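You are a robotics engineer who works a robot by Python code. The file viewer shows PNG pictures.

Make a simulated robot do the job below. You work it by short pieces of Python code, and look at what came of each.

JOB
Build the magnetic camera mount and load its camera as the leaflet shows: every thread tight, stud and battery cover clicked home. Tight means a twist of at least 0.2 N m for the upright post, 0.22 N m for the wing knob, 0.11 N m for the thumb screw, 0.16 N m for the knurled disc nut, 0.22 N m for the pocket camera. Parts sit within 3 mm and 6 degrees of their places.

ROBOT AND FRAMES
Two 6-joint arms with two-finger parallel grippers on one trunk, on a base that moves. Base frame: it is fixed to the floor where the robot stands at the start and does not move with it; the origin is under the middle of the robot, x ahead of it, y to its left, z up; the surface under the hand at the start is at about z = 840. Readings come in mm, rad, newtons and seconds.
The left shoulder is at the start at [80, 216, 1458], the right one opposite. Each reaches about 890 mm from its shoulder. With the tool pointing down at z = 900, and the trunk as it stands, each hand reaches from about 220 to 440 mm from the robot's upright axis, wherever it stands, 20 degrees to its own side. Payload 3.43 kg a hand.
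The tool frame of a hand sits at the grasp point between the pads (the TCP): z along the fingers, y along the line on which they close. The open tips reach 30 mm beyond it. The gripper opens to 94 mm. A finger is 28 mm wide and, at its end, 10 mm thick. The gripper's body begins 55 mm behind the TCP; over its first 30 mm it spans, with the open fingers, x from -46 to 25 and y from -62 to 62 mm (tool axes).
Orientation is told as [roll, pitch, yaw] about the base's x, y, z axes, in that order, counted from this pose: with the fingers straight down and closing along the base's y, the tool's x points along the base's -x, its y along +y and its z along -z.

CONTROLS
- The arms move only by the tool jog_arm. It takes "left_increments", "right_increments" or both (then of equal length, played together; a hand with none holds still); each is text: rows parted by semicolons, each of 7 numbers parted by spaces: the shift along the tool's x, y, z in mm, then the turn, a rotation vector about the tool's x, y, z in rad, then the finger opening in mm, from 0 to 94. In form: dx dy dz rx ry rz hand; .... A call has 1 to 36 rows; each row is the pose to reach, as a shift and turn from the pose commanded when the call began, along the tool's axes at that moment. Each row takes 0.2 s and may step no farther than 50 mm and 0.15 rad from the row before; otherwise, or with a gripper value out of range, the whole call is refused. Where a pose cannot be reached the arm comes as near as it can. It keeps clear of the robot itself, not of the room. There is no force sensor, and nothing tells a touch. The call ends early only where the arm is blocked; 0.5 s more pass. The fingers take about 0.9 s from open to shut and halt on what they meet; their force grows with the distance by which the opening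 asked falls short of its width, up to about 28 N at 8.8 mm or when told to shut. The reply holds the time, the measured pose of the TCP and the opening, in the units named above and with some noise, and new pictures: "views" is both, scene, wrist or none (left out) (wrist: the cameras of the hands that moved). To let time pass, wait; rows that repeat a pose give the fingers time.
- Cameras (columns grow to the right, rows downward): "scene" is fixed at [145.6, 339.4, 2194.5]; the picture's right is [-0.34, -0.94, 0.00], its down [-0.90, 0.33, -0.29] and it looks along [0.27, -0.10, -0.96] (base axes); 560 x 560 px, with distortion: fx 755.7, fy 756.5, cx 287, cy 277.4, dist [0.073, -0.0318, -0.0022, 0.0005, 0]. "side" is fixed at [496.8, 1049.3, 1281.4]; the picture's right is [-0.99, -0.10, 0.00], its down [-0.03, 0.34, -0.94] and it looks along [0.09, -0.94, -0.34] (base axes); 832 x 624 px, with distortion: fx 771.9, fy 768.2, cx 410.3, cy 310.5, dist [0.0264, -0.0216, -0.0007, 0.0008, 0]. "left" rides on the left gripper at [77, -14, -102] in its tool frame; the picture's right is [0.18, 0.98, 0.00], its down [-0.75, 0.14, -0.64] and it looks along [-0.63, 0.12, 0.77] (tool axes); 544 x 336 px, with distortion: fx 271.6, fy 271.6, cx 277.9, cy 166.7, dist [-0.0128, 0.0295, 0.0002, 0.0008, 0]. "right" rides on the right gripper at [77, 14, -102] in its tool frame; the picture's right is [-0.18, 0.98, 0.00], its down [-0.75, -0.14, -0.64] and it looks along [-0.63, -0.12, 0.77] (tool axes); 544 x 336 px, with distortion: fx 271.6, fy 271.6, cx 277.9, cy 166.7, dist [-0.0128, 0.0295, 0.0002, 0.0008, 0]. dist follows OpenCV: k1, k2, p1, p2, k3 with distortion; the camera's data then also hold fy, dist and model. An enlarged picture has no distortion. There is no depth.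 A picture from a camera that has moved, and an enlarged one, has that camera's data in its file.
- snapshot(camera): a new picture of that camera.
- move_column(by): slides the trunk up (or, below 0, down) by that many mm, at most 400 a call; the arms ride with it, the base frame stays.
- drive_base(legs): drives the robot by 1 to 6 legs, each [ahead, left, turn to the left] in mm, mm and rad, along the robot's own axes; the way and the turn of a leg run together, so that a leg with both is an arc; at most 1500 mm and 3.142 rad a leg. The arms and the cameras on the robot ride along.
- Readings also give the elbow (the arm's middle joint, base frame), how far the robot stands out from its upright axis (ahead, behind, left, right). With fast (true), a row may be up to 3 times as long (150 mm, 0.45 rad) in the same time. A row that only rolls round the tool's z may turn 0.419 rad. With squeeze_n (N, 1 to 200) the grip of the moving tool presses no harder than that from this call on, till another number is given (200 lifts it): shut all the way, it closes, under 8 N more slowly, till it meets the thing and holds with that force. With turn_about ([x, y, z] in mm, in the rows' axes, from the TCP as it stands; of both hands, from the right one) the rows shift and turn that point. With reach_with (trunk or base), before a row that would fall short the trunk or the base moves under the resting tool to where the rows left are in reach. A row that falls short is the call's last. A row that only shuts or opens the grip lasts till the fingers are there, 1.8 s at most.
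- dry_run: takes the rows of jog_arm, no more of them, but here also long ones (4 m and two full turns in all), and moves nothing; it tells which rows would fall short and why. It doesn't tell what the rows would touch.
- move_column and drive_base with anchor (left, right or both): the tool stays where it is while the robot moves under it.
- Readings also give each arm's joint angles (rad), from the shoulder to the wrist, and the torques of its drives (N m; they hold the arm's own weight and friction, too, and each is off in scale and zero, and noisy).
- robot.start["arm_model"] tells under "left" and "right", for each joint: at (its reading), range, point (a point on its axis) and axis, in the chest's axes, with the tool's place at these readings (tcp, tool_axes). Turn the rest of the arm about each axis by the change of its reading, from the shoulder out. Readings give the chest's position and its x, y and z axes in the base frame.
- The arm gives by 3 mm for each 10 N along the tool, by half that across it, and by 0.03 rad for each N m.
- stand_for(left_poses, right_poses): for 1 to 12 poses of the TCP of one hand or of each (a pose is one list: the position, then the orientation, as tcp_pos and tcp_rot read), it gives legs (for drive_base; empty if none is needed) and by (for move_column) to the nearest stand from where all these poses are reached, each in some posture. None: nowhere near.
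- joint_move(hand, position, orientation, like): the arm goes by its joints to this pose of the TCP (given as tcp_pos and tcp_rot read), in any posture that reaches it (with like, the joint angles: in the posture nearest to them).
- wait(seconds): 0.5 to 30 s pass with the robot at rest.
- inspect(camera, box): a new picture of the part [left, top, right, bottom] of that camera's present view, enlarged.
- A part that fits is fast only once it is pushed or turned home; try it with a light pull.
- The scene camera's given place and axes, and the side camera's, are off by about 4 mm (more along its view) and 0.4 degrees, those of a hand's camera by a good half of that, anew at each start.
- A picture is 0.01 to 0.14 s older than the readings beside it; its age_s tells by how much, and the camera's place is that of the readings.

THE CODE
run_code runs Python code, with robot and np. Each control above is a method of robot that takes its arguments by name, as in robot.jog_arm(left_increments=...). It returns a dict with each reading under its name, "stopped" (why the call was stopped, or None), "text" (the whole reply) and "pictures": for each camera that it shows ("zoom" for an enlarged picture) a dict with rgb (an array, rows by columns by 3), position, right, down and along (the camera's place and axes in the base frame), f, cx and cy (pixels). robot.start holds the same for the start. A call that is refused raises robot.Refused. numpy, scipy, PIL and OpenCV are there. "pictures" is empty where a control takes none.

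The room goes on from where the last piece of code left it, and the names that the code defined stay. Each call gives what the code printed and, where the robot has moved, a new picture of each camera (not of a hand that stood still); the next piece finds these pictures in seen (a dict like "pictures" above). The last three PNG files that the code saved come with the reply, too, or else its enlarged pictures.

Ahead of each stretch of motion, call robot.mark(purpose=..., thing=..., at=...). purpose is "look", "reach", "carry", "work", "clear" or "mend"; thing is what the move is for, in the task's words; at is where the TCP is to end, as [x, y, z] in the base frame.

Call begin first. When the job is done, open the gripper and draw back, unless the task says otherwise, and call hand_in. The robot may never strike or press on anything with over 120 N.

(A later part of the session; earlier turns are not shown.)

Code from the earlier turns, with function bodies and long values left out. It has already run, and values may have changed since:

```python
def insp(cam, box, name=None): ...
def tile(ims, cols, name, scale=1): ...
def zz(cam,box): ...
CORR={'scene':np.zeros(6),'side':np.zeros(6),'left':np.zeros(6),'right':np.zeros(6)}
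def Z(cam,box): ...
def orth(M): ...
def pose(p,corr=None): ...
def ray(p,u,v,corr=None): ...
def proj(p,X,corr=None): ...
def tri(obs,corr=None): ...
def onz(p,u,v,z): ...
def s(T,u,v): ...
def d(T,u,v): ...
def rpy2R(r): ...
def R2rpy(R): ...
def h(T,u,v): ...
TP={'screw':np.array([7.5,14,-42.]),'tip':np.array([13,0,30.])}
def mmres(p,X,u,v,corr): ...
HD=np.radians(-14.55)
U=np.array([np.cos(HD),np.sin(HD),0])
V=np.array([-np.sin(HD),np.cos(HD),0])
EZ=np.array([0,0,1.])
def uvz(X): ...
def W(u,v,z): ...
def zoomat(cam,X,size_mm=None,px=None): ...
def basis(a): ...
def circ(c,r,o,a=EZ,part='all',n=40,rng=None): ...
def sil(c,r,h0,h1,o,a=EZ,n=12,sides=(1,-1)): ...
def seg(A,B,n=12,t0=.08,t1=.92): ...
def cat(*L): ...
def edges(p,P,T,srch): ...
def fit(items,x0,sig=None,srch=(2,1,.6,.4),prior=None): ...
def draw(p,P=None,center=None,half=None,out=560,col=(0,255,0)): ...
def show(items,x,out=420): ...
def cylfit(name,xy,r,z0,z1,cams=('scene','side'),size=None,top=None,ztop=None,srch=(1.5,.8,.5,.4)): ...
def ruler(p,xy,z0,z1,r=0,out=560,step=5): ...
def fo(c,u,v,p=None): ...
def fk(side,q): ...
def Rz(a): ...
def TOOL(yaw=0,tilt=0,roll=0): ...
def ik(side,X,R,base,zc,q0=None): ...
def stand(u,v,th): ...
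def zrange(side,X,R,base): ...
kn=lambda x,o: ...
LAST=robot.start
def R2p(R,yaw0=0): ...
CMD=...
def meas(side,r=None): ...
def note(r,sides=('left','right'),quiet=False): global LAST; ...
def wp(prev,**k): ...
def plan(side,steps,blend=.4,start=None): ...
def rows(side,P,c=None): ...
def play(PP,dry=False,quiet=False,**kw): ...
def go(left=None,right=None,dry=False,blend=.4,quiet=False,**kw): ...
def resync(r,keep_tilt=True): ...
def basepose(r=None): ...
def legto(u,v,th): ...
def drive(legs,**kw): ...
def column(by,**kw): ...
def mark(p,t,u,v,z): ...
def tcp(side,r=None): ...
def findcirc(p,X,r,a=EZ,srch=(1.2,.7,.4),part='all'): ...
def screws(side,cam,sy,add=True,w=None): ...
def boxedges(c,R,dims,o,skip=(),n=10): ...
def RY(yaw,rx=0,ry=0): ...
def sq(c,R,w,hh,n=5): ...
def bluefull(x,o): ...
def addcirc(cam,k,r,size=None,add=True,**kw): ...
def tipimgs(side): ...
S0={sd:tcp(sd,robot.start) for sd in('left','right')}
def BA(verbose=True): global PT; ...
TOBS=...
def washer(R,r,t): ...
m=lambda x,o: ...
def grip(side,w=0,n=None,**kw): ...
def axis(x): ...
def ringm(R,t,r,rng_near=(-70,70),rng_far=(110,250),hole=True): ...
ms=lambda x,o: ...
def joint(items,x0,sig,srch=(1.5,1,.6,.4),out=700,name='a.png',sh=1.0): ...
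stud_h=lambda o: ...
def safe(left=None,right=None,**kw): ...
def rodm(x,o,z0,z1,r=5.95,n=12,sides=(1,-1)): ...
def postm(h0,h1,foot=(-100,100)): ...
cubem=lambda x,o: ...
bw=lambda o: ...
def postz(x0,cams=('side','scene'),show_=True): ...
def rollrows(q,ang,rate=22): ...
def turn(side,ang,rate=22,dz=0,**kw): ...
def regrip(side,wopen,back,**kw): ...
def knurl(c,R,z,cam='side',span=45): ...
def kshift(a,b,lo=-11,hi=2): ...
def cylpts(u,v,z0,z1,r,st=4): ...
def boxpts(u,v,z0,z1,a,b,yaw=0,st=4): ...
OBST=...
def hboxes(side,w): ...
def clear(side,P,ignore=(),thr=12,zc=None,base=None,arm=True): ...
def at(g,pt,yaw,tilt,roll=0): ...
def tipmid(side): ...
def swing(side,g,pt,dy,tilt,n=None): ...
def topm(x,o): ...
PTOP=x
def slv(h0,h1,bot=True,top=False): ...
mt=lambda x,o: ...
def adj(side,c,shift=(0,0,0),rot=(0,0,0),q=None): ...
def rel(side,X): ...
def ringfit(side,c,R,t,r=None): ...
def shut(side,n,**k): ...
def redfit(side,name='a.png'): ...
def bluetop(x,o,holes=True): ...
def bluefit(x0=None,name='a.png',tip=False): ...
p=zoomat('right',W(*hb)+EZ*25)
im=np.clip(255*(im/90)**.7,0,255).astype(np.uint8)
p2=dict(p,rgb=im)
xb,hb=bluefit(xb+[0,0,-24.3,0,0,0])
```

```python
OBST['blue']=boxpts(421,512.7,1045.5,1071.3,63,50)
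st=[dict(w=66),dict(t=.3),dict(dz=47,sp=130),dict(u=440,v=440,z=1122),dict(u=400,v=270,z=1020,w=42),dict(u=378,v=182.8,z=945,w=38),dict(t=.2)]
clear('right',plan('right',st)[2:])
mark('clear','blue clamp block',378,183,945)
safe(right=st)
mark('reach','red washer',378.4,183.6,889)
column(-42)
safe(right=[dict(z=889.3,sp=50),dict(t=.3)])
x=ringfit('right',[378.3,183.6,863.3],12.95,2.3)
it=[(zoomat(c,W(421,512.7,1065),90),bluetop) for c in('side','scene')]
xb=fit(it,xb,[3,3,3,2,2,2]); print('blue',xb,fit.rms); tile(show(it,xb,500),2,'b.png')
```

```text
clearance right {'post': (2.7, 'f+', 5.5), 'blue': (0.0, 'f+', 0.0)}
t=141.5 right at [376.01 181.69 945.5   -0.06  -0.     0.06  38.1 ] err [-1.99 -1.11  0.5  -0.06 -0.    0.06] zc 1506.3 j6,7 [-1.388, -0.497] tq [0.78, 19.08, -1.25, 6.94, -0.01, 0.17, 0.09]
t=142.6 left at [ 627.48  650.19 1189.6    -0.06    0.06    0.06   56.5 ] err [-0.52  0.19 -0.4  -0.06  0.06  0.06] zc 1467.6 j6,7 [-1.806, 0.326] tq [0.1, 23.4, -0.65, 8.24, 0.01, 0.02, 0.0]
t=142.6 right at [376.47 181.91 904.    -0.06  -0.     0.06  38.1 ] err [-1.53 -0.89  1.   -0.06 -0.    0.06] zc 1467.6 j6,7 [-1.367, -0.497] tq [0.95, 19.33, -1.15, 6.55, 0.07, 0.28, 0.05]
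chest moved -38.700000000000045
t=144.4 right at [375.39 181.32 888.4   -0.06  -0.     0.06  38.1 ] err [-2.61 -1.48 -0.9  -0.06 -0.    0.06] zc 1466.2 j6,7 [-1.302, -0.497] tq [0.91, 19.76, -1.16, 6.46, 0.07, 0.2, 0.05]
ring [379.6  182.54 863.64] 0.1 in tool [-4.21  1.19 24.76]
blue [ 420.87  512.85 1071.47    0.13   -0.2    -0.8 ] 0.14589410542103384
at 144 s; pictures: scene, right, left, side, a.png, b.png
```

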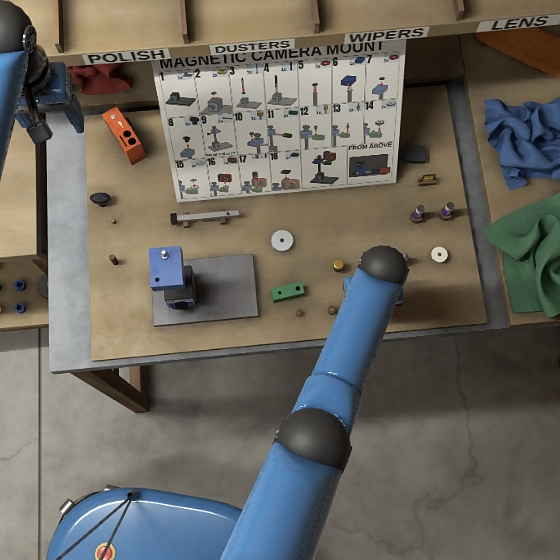

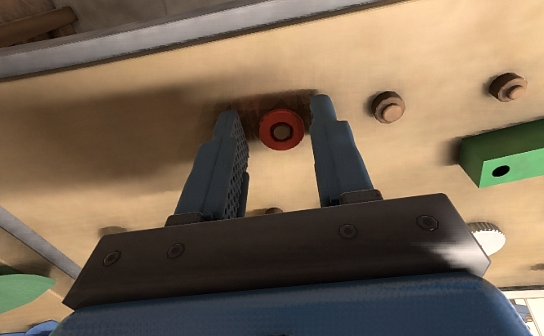

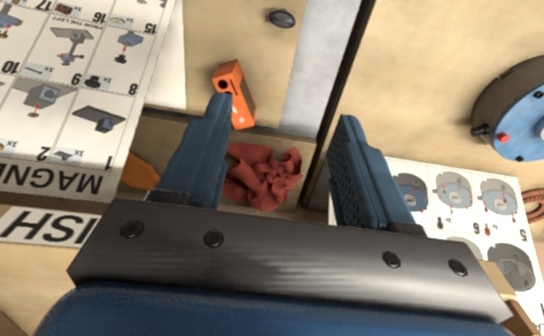

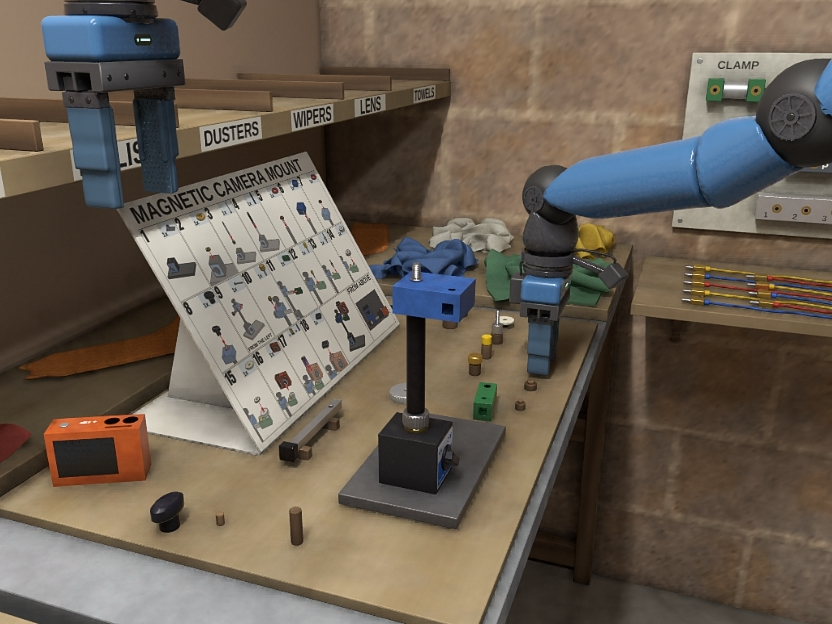

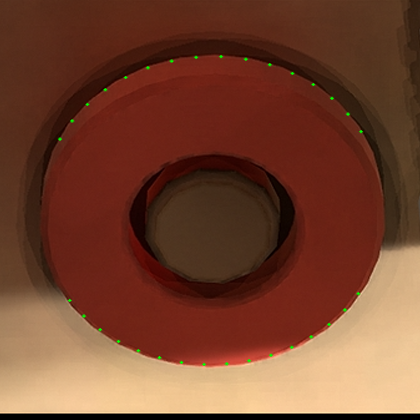

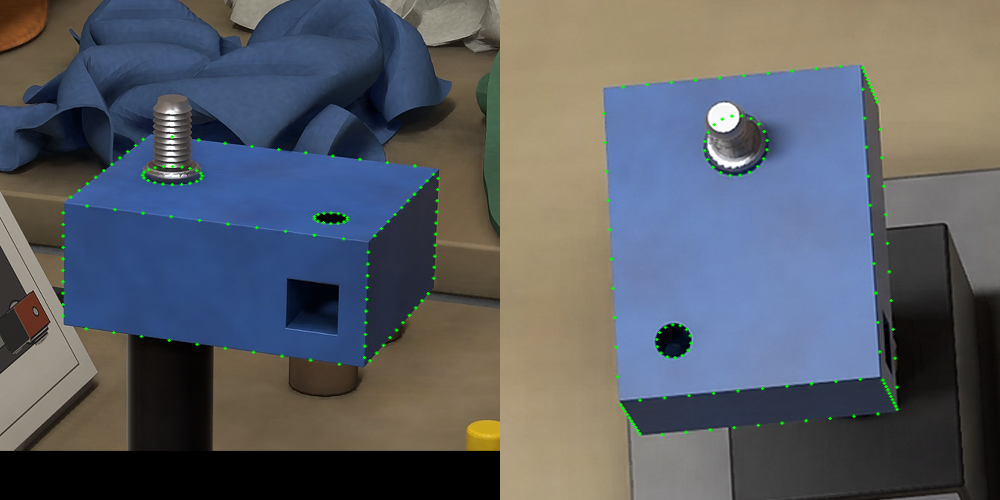

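```python
MOUNT={}
for sd in('left','right'):
    p=dict(robot.start['pictures'][sd],cam=sd); Rn=orth(np.array([p['right'],p['down'],p['along']]).T); T=S0[sd]; MOUNT[sd]=(T[1].T@(p['position']-T[0]),T[1].T@Rn); print(MOUNT[sd][0])
def ptcp(p):
    pose(p); t,Rm=MOUNT[p['cam']]; R=p['_R']@Rm.T; return np.array(p['position'])-R@t,R
def relp(p,X): T=ptcp(p); return T[1].T@(W(*X[:3])-T[0])
for i in range(3):
    p=zoomat('right',W(*x[:3])); print(uvz(ptcp(p)[0]),uvz(tcp('right')[0]),relp(p,x),p['age_s'])
print(seen['right']['position'], p['position'])
def ringfit(side,c,R,t,r=None):
    m=lambda x,o: cat(circ(W(*x[:3]),R,o,rng=(120,240),n=16),circ(W(*x[:3])-EZ*t,R,o,rng=(-60,60),n=16))
    it=[(zoomat(side,W(*c)),m)]; x=fit(it,c,[3,3,.2],srch=(2,1,.6,.4)); print('ring',x,round(fit.rms,2),'in tool',relp(it[0][0],x),'tcp',uvz(ptcp(it[0][0])[0])); tile(show(it,x),1,'a.png'); return x
x=ringfit('right',[378.3,183.6,863.3],12.95,2.3)
ims=screws('right','side',1,False); tile(ims,2,'b.png')
```

```text
[  76.1   -14.5  -101.62]
[  77.51   13.12 -101.06]
[377.17 180.49 890.57] [375.39 181.32 888.4 ] [-2.46  2.   26.93] 0.126
[377.17 180.49 890.57] [375.39 181.32 888.4 ] [-2.46  2.   26.93] 0.126
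[377.17 180.49 890.57] [375.39 181.32 888.4 ] [-2.46  2.   26.93] 0.126
[339.  112.3 991.8] [339.  112.3 991.8]
ring [379.6  182.54 863.64] 0.1 in tool [-2.46  2.   26.93] tcp [377.17 180.49 890.57]
right side -1 [-0.91 -0.59  2.44] 0.17
right side 1 [-0.97 -0.6   2.45] 0.16
at 144 s; pictures: a.png, b.png
```

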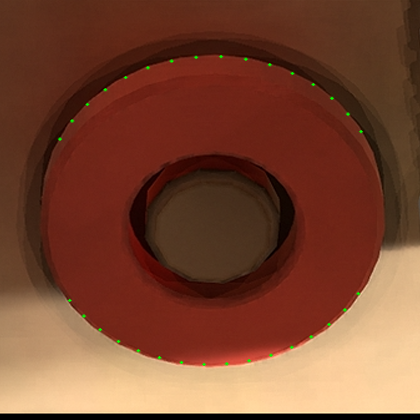

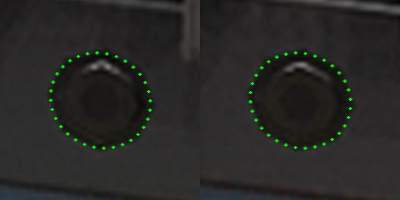

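```python
for sd,sg in(('left',-1),('right',1)):
    ph_=np.radians(10.58)*sg; el=np.radians(40)
    al=np.array([-np.sin(el)*np.cos(ph_),-np.sin(el)*np.sin(ph_),np.cos(el)]); rt=np.array([-np.sin(ph_),np.cos(ph_),0]); dn=np.cross(al,rt)
    MOUNT[sd]=(np.array([77,14.*sg,-102]),np.array([rt,dn,al]).T)
TOBS=[(n,sx,sy,w,ptcp(ob[0]) if ob[0]['cam'] in('left','right') else T,ob) for n,sx,sy,w,T,ob in TOBS]
for n,sx,sy,w,T,ob in TOBS:
    if ob[0]['cam'] in('left','right'):
        t=TP[n]; print(ob[0]['cam'],sx,sy,w,mmres(ob[0],T[0]+T[1]@np.array([sx*t[0],sy*(w/2+t[1]),t[2]]),ob[1],ob[2],None))
ims=[]
for sd in('right','left'):
    p=zoomat(sd,tcp(sd)[0]+tcp(sd)[1]@[13,0,30],48); T=ptcp(p); w=LAST[sd+'_width']
    P=np.array([T[0]+T[1]@[sx*13.5,sy*(w/2+.77),z] for sx in(1,) for sy in(1,-1) for z in(30,25,20)]); ims.append(draw(p,P,center=T[0]+T[1]@[13,0,30],half=272,out=800))
tile(ims,2,'a.png')
```

```text
left 1 -1 94 [-0.35  0.29]
right 1 -1 94 [-0.49 -0.5 ]
right -1 -1 94 [-1.08 -0.62]
left -1 -1 94 [-0.58  0.74]
right 1 1 94 [-0.8   0.04]
right 1 -1 94 [-0.79 -0.53]
right 1 1 38.8 [-0.83 -0.13]
right 1 -1 38.8 [-0.71 -0.47]
left 1 -1 40 [-0.93  0.31]
left 1 1 40 [-1.49 -0.1 ]
at 144 s; pictures: a.png
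```

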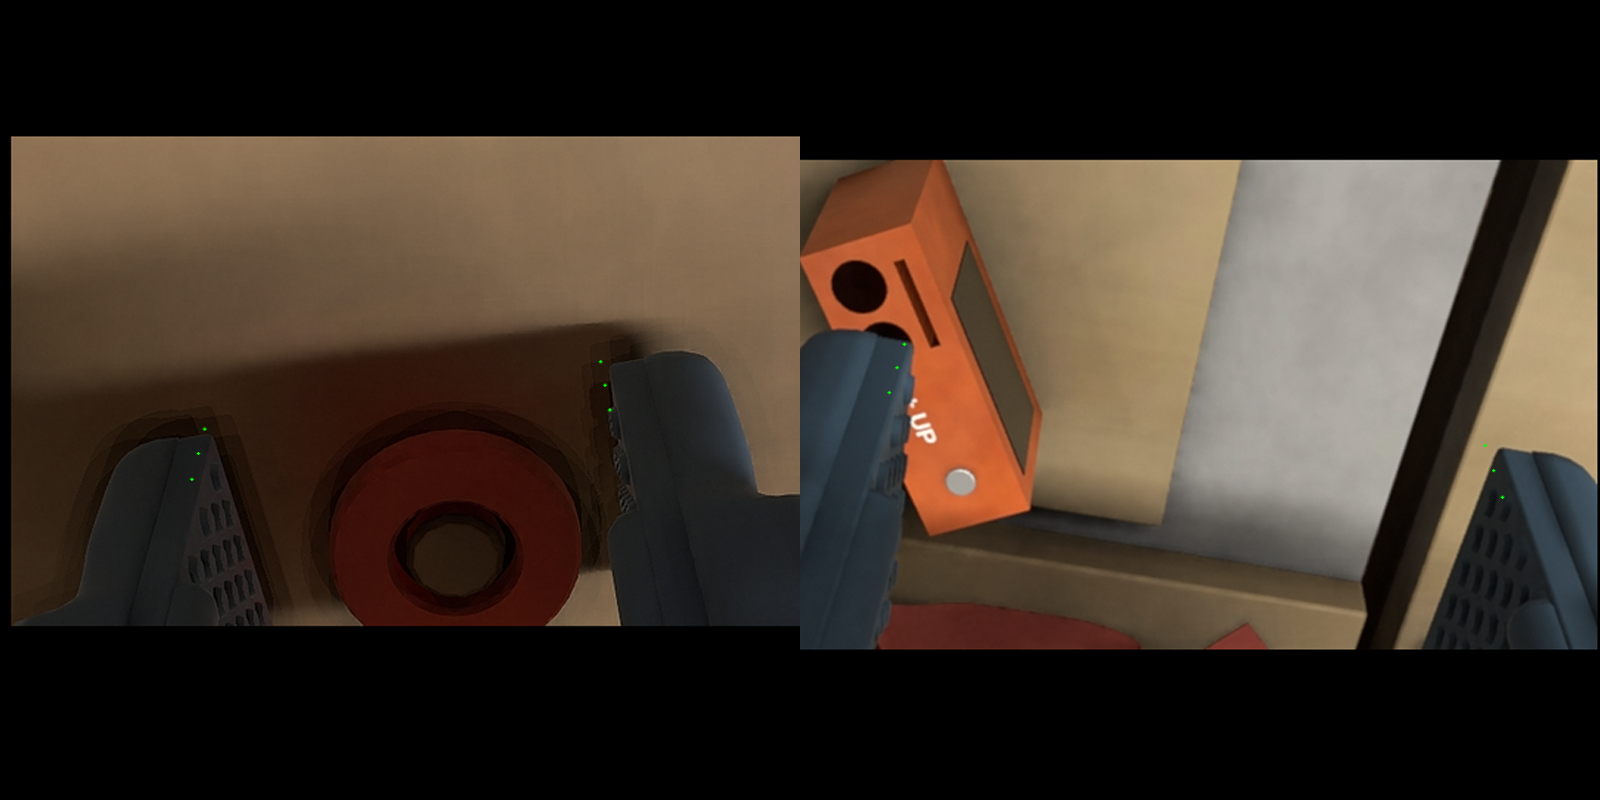

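```python
CORR['right'][:2]+=[-.78,-.37]; CORR['left'][:2]+=[-.85,.3]
x=ringfit('right',[378.3,183.6,863.3],12.95,2.3)
e=relp(zoomat('right',W(*x[:3])),x)
def toolshift(side,e):
    s_=Rz(-HD)@TOOL(*CMD[side][3:6])@np.array(e,float); return dict(du=s_[0],dv=s_[1],dz=s_[2])
print(toolshift('right',[e[0],e[1],0]))
```

```text
ring [379.06 181.84 863.61] 0.09 in tool [-2.49  1.94 25.96] tcp [376.62 179.84 889.58]
{'du': np.float64(2.4943478466511153), 'dv': np.float64(1.9364300667031011), 'dz': np.float64(0.0)}
at 144 s; pictures: a.png
```

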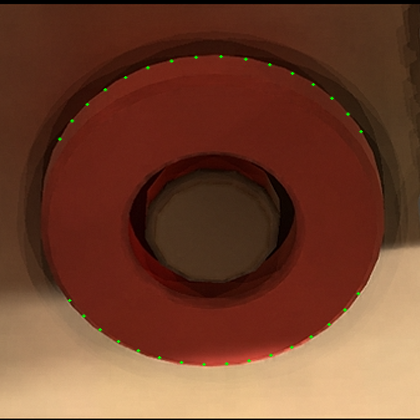

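```python
CMD['right'][:2]=[375.9,181.6]
shut('right',15,u=378.4,v=183.5,dz=.6)
mark('carry','red washer',438.4,512.8,1120)
column(41)
st=[dict(u=405,v=270,z=1020,yaw=-10),dict(u=445,v=410,z=1124,yaw=-35),dict(u=438.4,v=512.7,z=1128,yaw=-45,sp=180),dict(z=1120.5,sp=40),dict(t=.3)]
P=plan('right',st); P[:,6]=25; clear('right',P); go(right=st,dry=True)
```

```text
t=146.2 right at [378.83 183.56 888.4   -0.06  -0.06   0.06  24.2 ] err [ 0.43  0.06 -1.5  -0.06 -0.06  0.06] zc 1466.3 j6,7 [-1.292, -0.49] tq [0.88, 19.49, -1.26, 6.38, 0.08, 0.29, 0.05]
t=147.3 left at [ 627.89  650.61 1230.     -0.06    0.06    0.06   56.5 ] err [-0.11  0.61 -1.   -0.06  0.06  0.06] zc 1506.0 j6,7 [-1.813, 0.326] tq [-0.25, 24.26, -0.74, 8.11, 0.09, -0.05, 0.01]
t=147.3 right at [380.05 183.67 930.6   -0.06  -0.06   0.06  24.2 ] err [ 1.65  0.17 -0.3  -0.06 -0.06  0.06] zc 1506.0 j6,7 [-1.299, -0.492] tq [0.84, 19.54, -1.2, 6.7, 0.07, 0.11, 0.07]
chest moved 39.700000000000045
clearance right {'post': (6.9, 'f+', 13.0)}
15 rows: every row is in reach
at 147 s; pictures: scene, right, left, side
```

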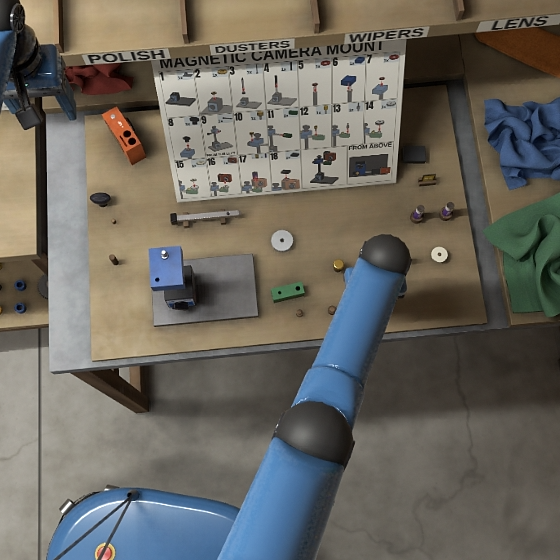

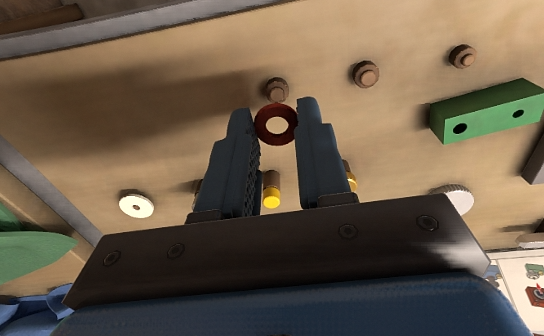

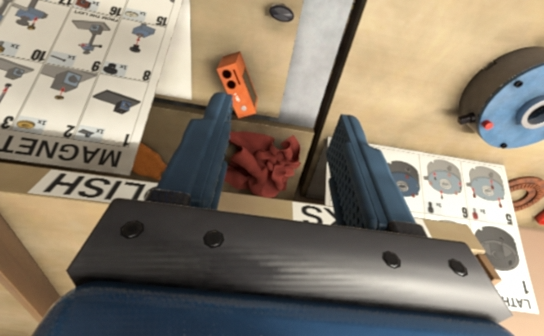

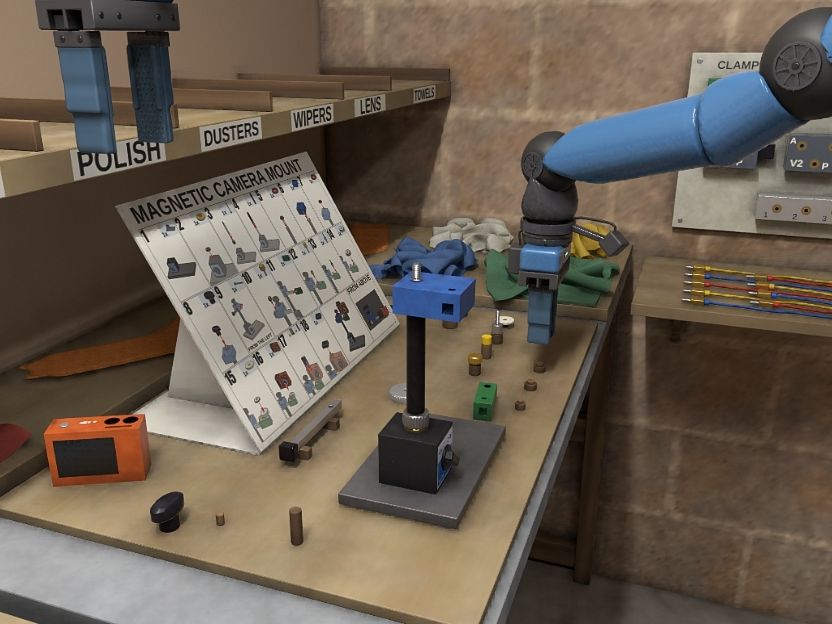

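```python
safe(right=st)
def redfit(side,name='a.png',rng=(110,250)):
    T=tcp(side); c=uvz(T[0]+T[1]@[0,0,26.5]); ph=zoomat(side,W(*c)); ps=zoomat('side',W(*c)-EZ*10)
    mh=lambda x,o: cat(circ(W(*x[:3]),12.95,o,axis(x[3:5]),rng=(135,225),n=16),circ(W(*x[:3])-axis(x[3:5])*2.3,12.95,o,axis(x[3:5]),rng=(-50,50),n=16),
        circ(W(*PTOP),3.0,o,rng=rng,n=16))
    ms=lambda x,o: cat(circ(W(*x[:3]),12.95,o,axis(x[3:5]),rng=(90,175),n=16),circ(W(*x[:3])-axis(x[3:5])*2.3,12.95,o,axis(x[3:5]),rng=(-10,90),n=16),sil(W(*x[:3]),12.95,-2,-.3,o,n=4,sides=(1,)))
    x=joint([(ph,mh),(ps,ms)],[*c,0,0],[3,3,3,3,3],name=name,out=560,srch=(2,1.2,.6,.4),sh=1.5); print('washer - post',x[:3]-PTOP); return x
x=redfit('right')
```

```text
t=150.4 right at [ 438.89  513.43 1119.7   -44.87    0.06    0.11   24.2 ] err [ 0.49  0.73 -0.8   0.13  0.06  0.11] zc 1506.1 j6,7 [-1.951, 0.899] tq [1.33, 19.13, -1.21, 7.12, 0.15, 0.3, -0.01]
fit [ 438.61  513.43 1091.78   -2.18   -1.17] shift [array([ 0.14, -1.09,  0.16])] rms 0.12 (83, 84)
washer - post [0.14 0.71 3.93]
at 150 s; pictures: scene, right, side, a.png
```

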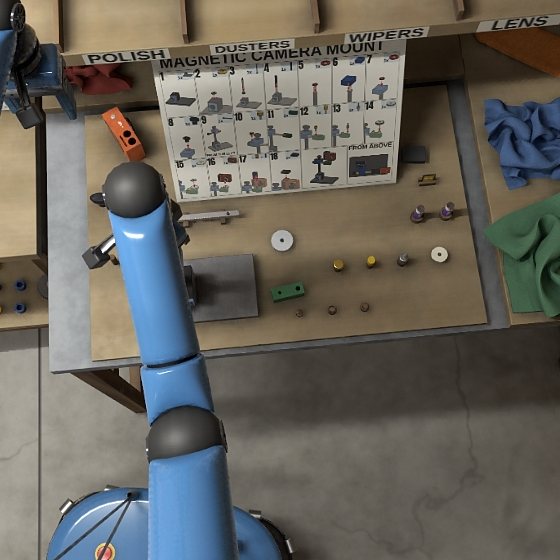

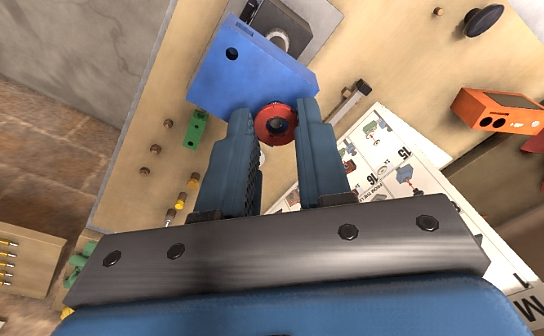

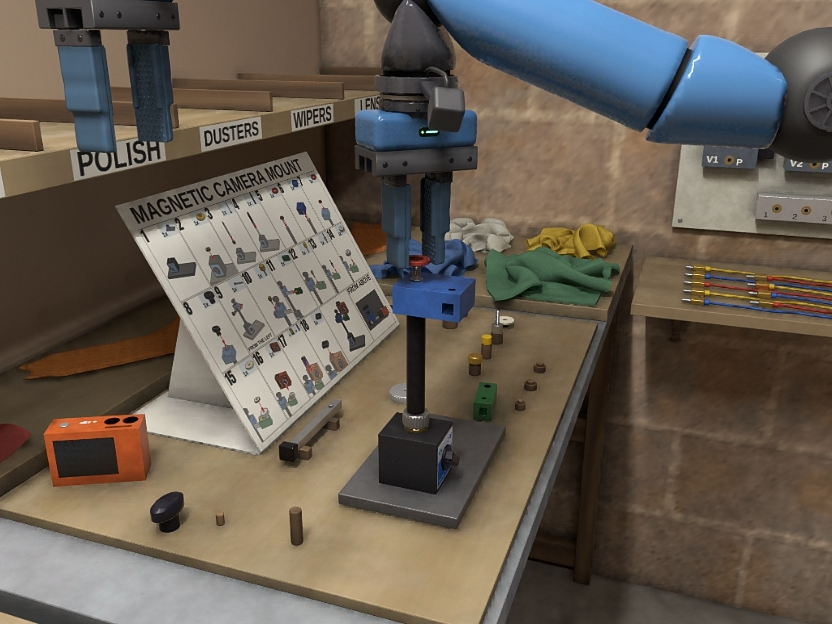

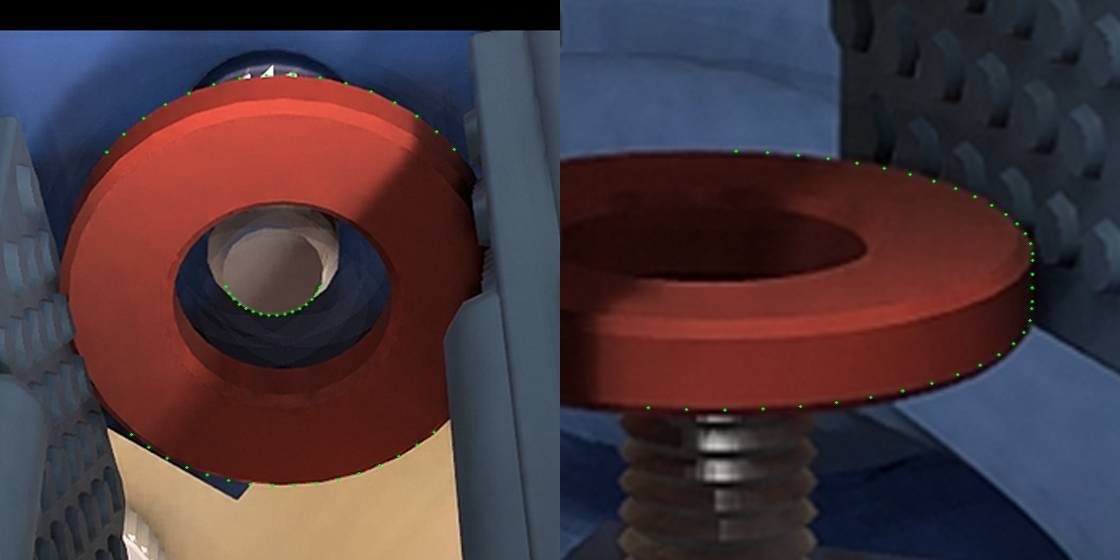

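```python
safe(right=[dict(du=-.15,dv=-.6,t=.2),dict(dz=-12,sp=25),dict(dz=-4.6,sp=10),dict(t=.3)])
tile([zoomat('side',W(438.4,512.8,1075))['rgb']],1,'a.png')
```

```text
t=152.5 right at [ 439.05  512.02 1101.9   -44.87    0.17    0.11   24.2 ] err [ 0.8  -0.08 -2.    0.13  0.17  0.11] zc 1505.8 j6,7 [-1.909, 0.897] tq [1.31, 19.63, -1.18, 6.85, 0.1, 0.23, 0.04]
at 153 s; pictures: scene, right, side, a.png
```

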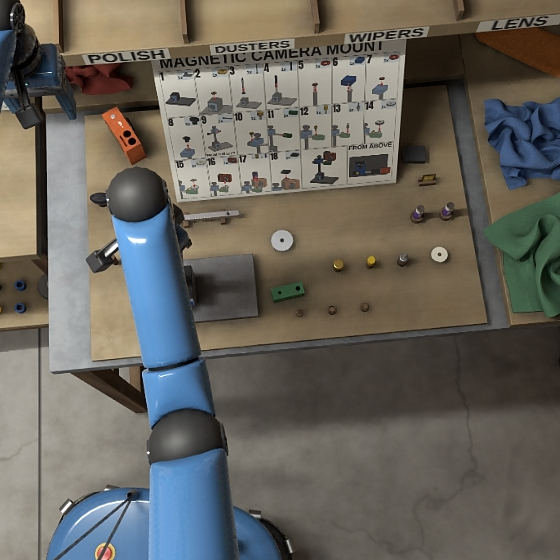

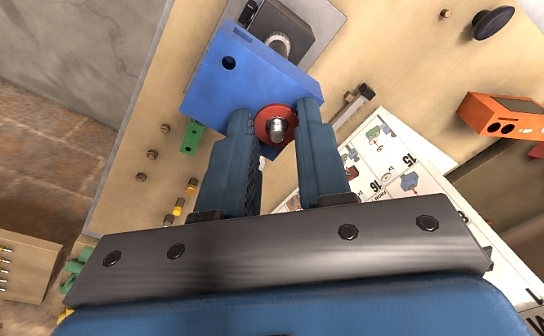

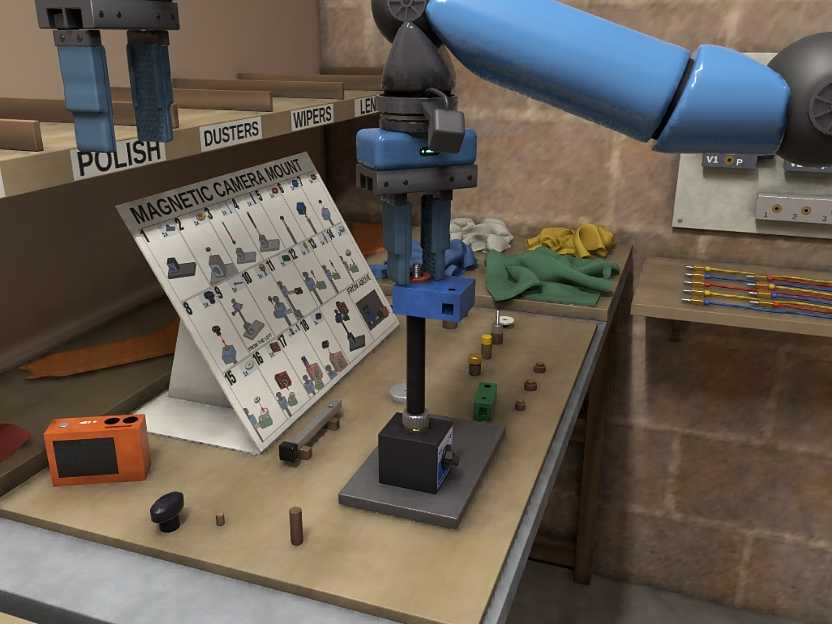

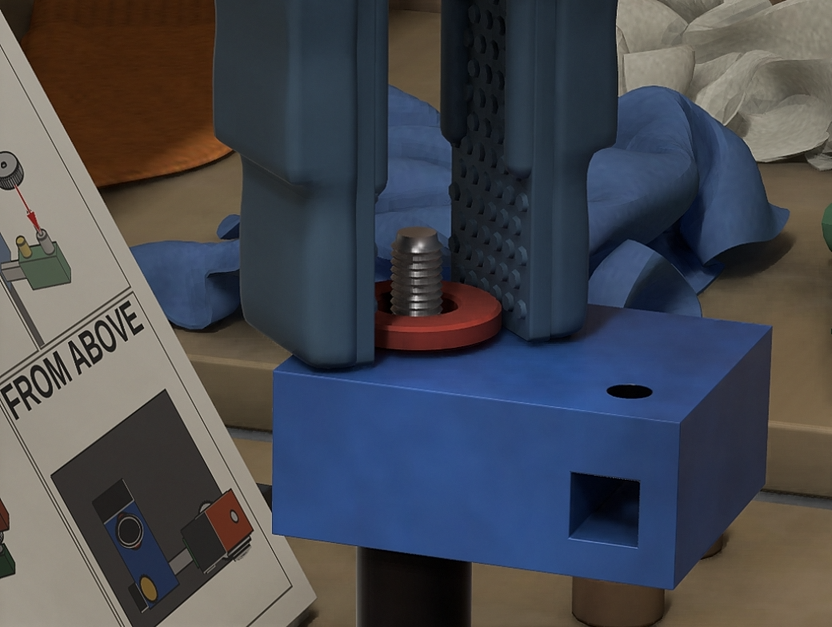

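```python
st=[dict(w=36),dict(t=.3),dict(dz=24,sp=80),dict(t=.1),dict(u=435,v=440,z=1126,yaw=-40),dict(u=345,v=280,z=1075,yaw=-35),dict(u=228,v=170,z=1060,yaw=-30)]
P=plan('right',st); clear('right',P[2:])
mark('clear','red washer',228,170,1060)
safe(right=st)
def ell(c,a,b,yaw,rng=(0,360),n=30):
    R=RY(yaw); t=np.radians(np.linspace(*rng,n))[:,None]; P=c+a*np.cos(t)*R[:,0]+b*np.sin(t)*R[:,1]; T=-a*np.sin(t)*R[:,0]+b*np.cos(t)*R[:,1]; return P,T/np.linalg.norm(T,axis=1)[:,None]
pk=[zoomat(c,W(630,650,868)) for c in('scene','side','left')]
def knobm(x,o):
    c=W(*x[:3]); dd=o-c; az=np.degrees(np.arctan2(dd@V,dd@U))-x[3]; t=np.degrees(np.arctan2(x[5]*np.sin(np.radians(az)),x[4]*np.cos(np.radians(az))))
    return cat(ell(c,x[4],x[5],x[3],(t+95,t+265),20),ell(c-EZ*x[6],x[4],x[5],x[3],(t-85,t+85),20))
it=[(pk[0],knobm),(pk[1],lambda x,o:cat(knobm(x,o),sil(W(x[0],x[1],0),x[7],854,860,o,n=6),circ(W(x[0],x[1],x[8]),x[7],o,part='near',n=12))),(pk[2],knobm)]
x=joint(it,[630.3,650,876.5,90,19,11,10,10,852.2],[3,3,3,10,3,3,3,3,1],srch=(3,2,1,.6,.4),out=500); KN=x
tile([zoomat('side',W(438.4,512.8,1075))['rgb']],1,'b.png')
```

```text
clearance right {'post': (8.0, 'f+', 3.5), 'blue': (2.6, 'f+', 0.0)}
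t=156.6 right at [ 229.45  170.   1060.3   -30.26    0.06    0.4    36.4 ] err [ 1.45 -0.    0.3  -0.26  0.06  0.4 ] zc 1505.8 j6,7 [-1.993, -0.155] tq [1.12, 14.15, -1.2, 6.6, 0.0, 0.31, 0.0]
fit [629.55 652.45 877.92  86.23  18.71   9.79  10.57   9.39 852.22] shift [array([ 0.79,  0.34, -0.72])] rms 0.17 (124, 144)
at 157 s; pictures: scene, right, side, a.png, b.png
```

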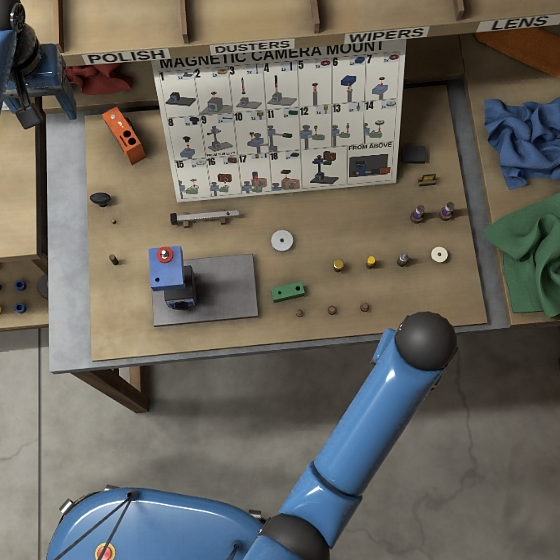

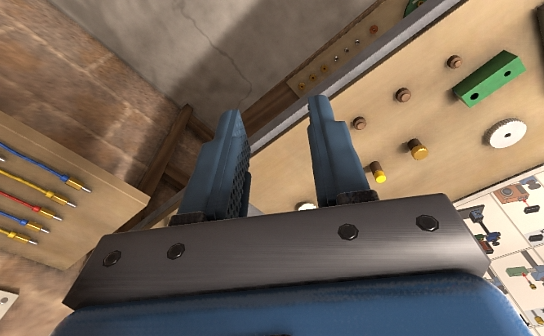

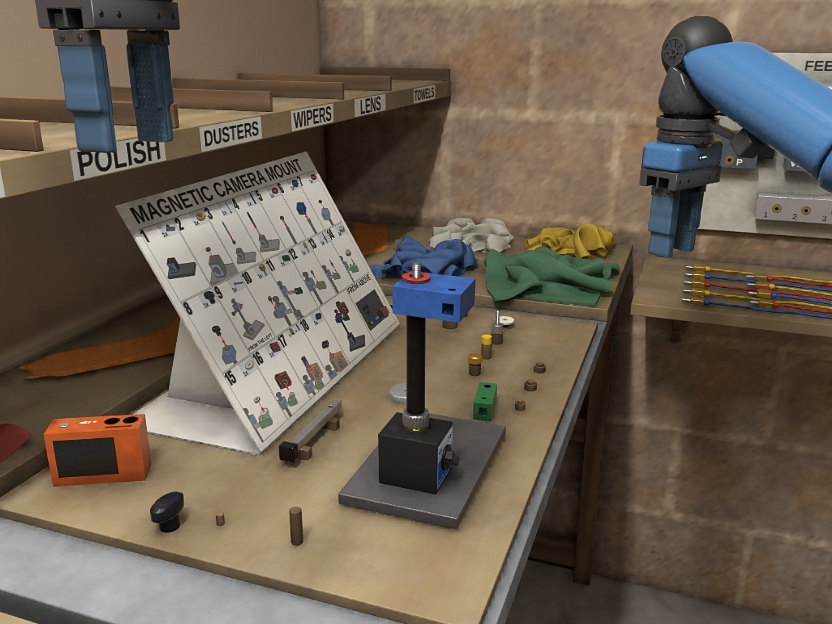

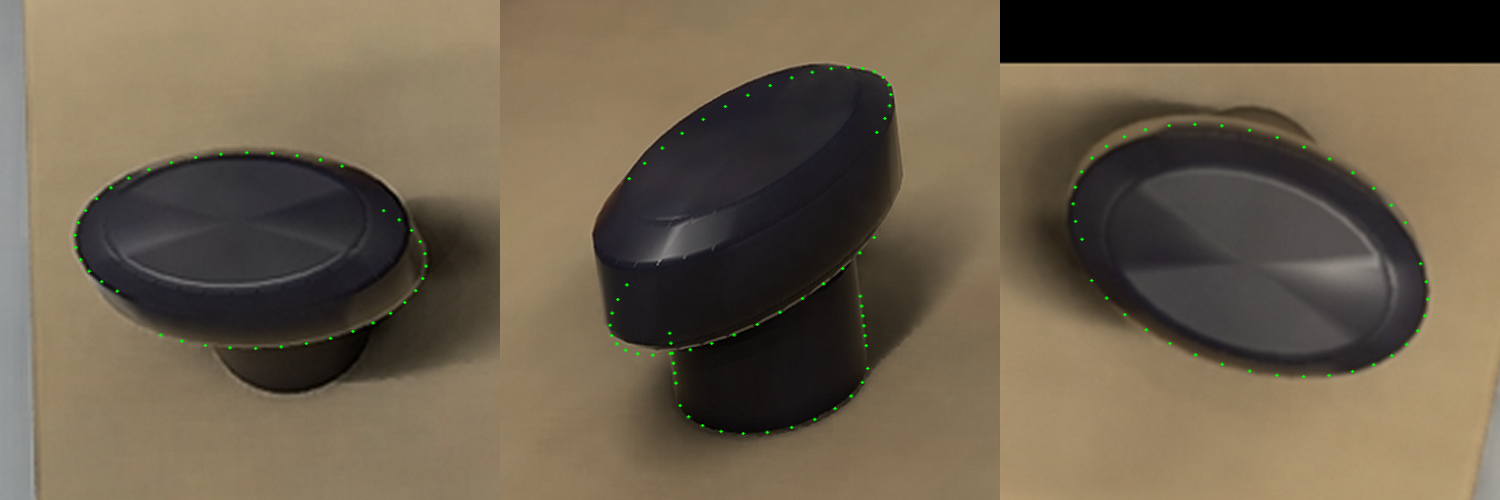

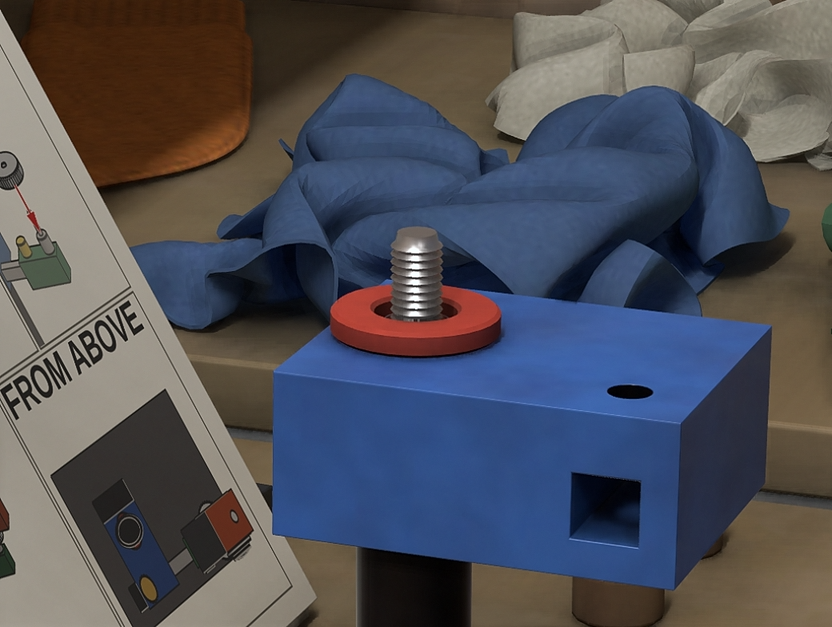

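```python
OBST['red']=cylpts(438.4,512.8,1071,1075,13)
mark('reach','wing knob',629.6,652.2,885)
q=wp(CMD['left'],w=38); P=rollrows(q,87); play({'left':np.array(P)})
clear('left',np.array([wp(CMD['left'],dz=-300)]),zc=1206); clear('right',np.array([wp(CMD['right'],dz=-300)]),zc=1206,thr=60)
column(-300)
safe(left=[dict(u=629.6,v=652,z=908,sp=60),dict(t=.4)])
def knobh(x,o): return knobm([*x[:4],18.85,9.85,10],o)
ph=zoomat('left',W(*KN[:3])); it=[(ph,knobh)]
x=fit(it,[*KN[:2],877.3,87],[3,3,.2,5],srch=(3,2,1,.6,.4)); print(x,fit.rms,relp(ph,x),'yaw',x[3]-R2p(ptcp(ph)[1],87)[0]); tile(show(it,x,600),1,'a.png')
```

```text
t=158.2 left at [ 627.53  649.59 1231.3    86.97    0.06    0.06   37.6 ] err [-0.47 -0.41  0.3  -0.03  0.06  0.06] zc 1505.7 j6,7 [-1.812, 1.847] tq [-0.53, 23.52, -0.78, 8.1, 0.06, -0.09, -0.04]
clearance left {}
clearance right {'table': (37.2, 'box', 0.0)}
t=162.3 left at [626.31 650.3  931.6   86.91   0.11  -0.06  37.6 ] err [-1.69  0.3   0.6  -0.09  0.11 -0.06] zc 1207.6 j6,7 [-1.808, 1.845] tq [-0.17, 23.08, -0.74, 7.71, 0.06, 0.03, 0.02]
t=162.3 right at [229.36 169.15 760.   -30.26   0.06   0.29  36.4 ] err [ 1.36 -0.85  0.   -0.26  0.06  0.29] zc 1207.6 j6,7 [-1.986, -0.155] tq [0.95, 13.54, -1.28, 6.71, 0.07, 0.28, 0.05]
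chest moved -298.10000000000014
t=163.7 left at [629.83 652.66 909.    86.91   0.11   0.06  37.6 ] err [ 0.23  0.66  1.   -0.09  0.11  0.06] zc 1207.5 j6,7 [-1.738, 1.84] tq [-0.11, 23.36, -0.7, 8.12, 0.05, -0.02, 0.0]
[631.54 652.42 877.26  86.92] 0.12328350169528837 [-0.21 -1.36 29.95] yaw -0.04393874457247193
at 164 s; pictures: scene, right, left, side, a.png
```

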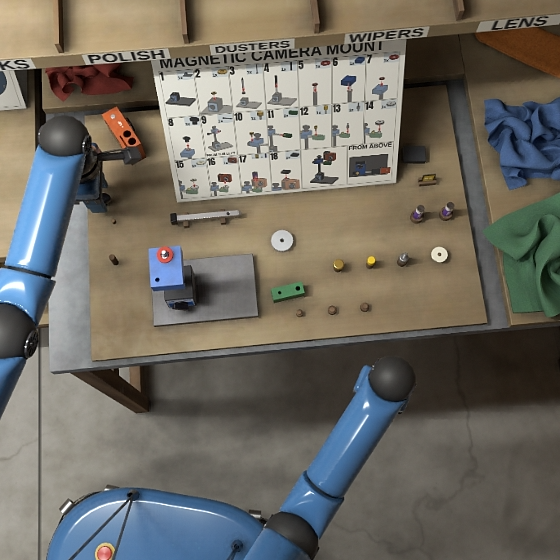

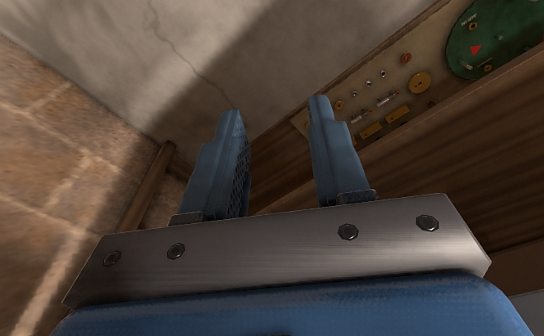

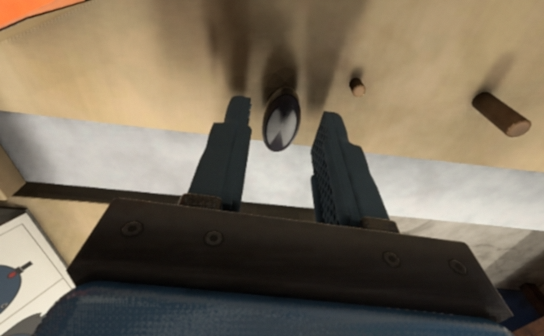

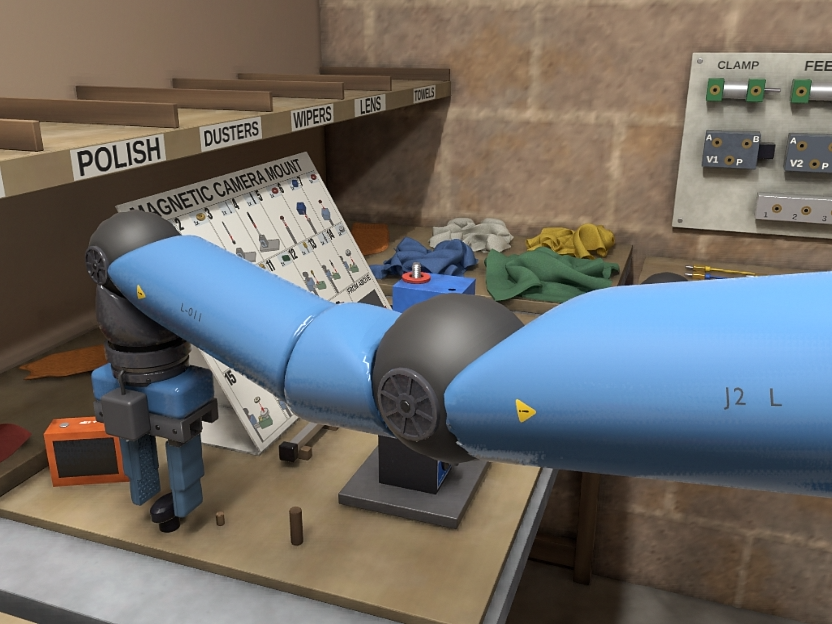

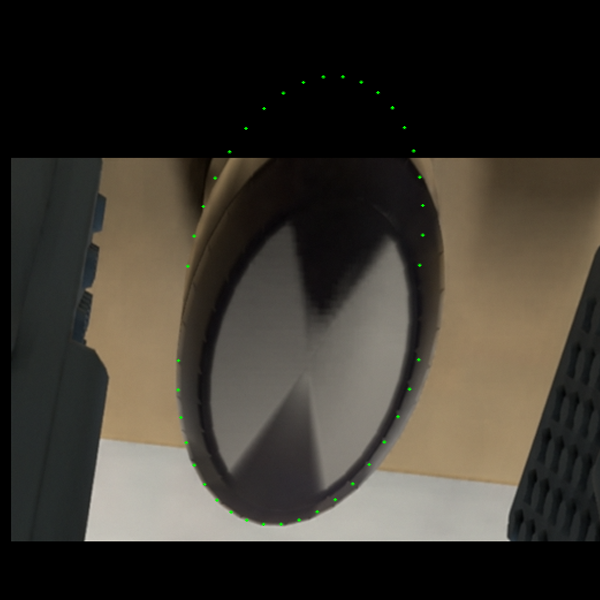

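```python
ph=zoomat('left',W(629.6,652.2,870),52); ps=zoomat('side',W(629.6,652.2,868))
def knob2(x,o): return knobm(x[:7],o)
it=[(ph,knob2),(pk[0],knob2),(pk[1],lambda x,o:cat(knob2(x,o),sil(W(x[0],x[1],0),x[7],854,860,o,n=6),circ(W(x[0],x[1],852.2),x[7],o,part='near',n=12)))]
x=joint(it,[629.8,652,877,87,19.3,10.9,10,9.4],[3,3,2,5,2,2,2,1],srch=(1.5,1,.6,.4),out=500,sh=1.5); KN=x
it=[(ph,lambda y,o:knob2([*y[:4],*KN[4:7]],o))]; y=fit(it,[KN[0]+1,KN[1],KN[2]-1,KN[3]],[3,3,2,5],srch=(1.5,1,.6,.4)); e=relp(ph,y); print(y,e,fit.rms)
```

```text
fit [629.53 652.4  877.37  85.79  18.92  10.2    9.16   9.39] shift [array([ 1.56, -0.58,  0.61])] rms 0.13 (129, 144)
[631.09 651.82 877.95  85.57] [ 0.42 -0.95 29.26] 0.10504126545306117
at 164 s; pictures: a.png
```

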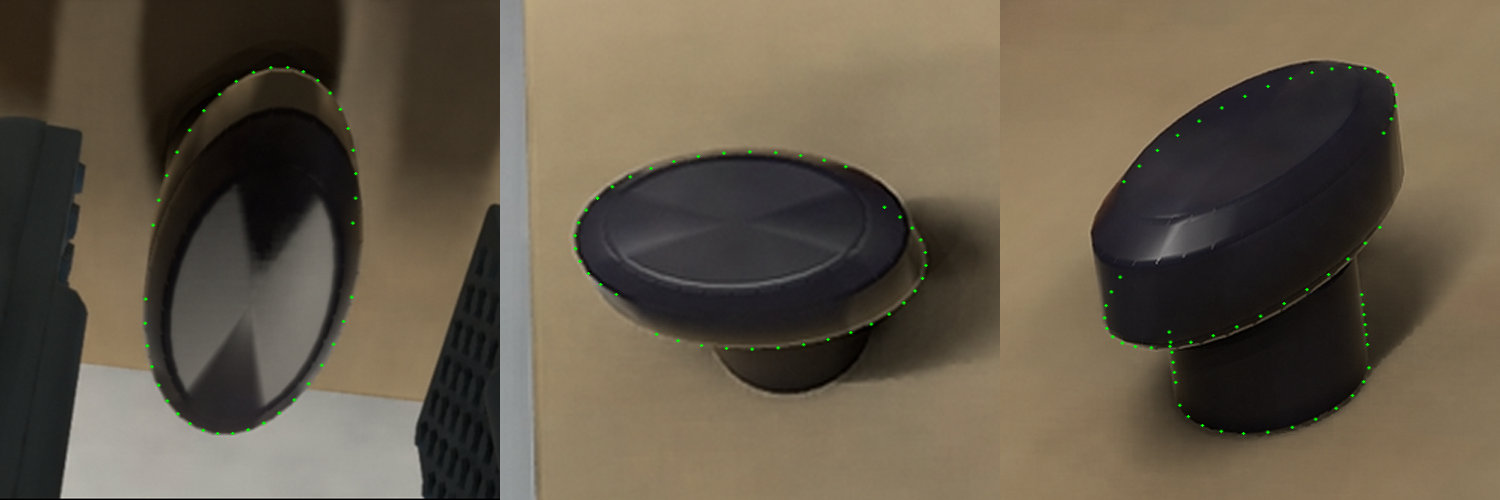

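```python
ts=toolshift('left',[.4,-.95,0]); ts['dz']=-21.7
safe(left=[dict(ts,dyaw=-1.2,sp=50),dict(t=.2)])
shut('left',200)
mark('carry','wing knob',438.4,512.8,1124)
column(300)
ph=zoomat('left',tcp('left')[0]+tcp('left')[1]@[0,0,12],55); T=ptcp(ph); c=uvz(T[0]+T[1]@[0,0,7.6])
it=[(ph,lambda y,o:(lambda c,az: cat(ell(W(*y[:3]),KN[4],KN[5],y[3],(-50,50),16),ell(W(*y[:3])-EZ*KN[6],KN[4],KN[5],y[3],(130,230),16)))(0,0))]
y=fit(it,[*c,CMD['left'][3]],[3,3,1,5],srch=(1.5,1,.6,.4)); e=relp(ph,y); print(y,e,fit.rms); tile(show(it,y,600),1,'a.png')
```

```text
t=165.0 left at [630.8  653.33 886.4   85.88   0.17   0.11  37.6 ] err [0.27 1.77 0.1  0.08 0.17 0.11] zc 1207.5 j6,7 [-1.665, 1.826] tq [-0.44, 23.61, -0.88, 8.19, 0.05, 0.02, 0.04]
t=166.0 left at [630.2  652.86 885.7   85.88   0.17   0.11  19.6 ] err [-0.33  1.31 -0.6   0.08  0.17  0.11] zc 1207.5 j6,7 [-1.67, 1.826] tq [-0.05, 23.94, -0.47, 7.83, 0.05, 0.02, 0.0]
t=170.4 left at [ 630.18  652.54 1186.2    85.88    0.17    0.11   19.6 ] err [-0.35  0.99 -0.1   0.08  0.17  0.11] zc 1503.5 j6,7 [-1.676, 1.826] tq [-0.28, 24.09, -0.73, 8.01, 0.05, -0.05, 0.0]
t=170.4 right at [ 230.09  169.13 1058.7   -30.26    0.06    0.29   36.4 ] err [ 2.09 -0.87 -1.3  -0.26  0.06  0.29] zc 1503.5 j6,7 [-1.997, -0.155] tq [1.23, 14.36, -1.18, 6.59, 0.07, 0.12, 0.02]
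chest moved 296.0
[ 632.16  651.64 1177.52   86.15] [-0.12  0.11  7.6 ] 0.10250328807231772
at 170 s; pictures: scene, right, left, side, a.png
```

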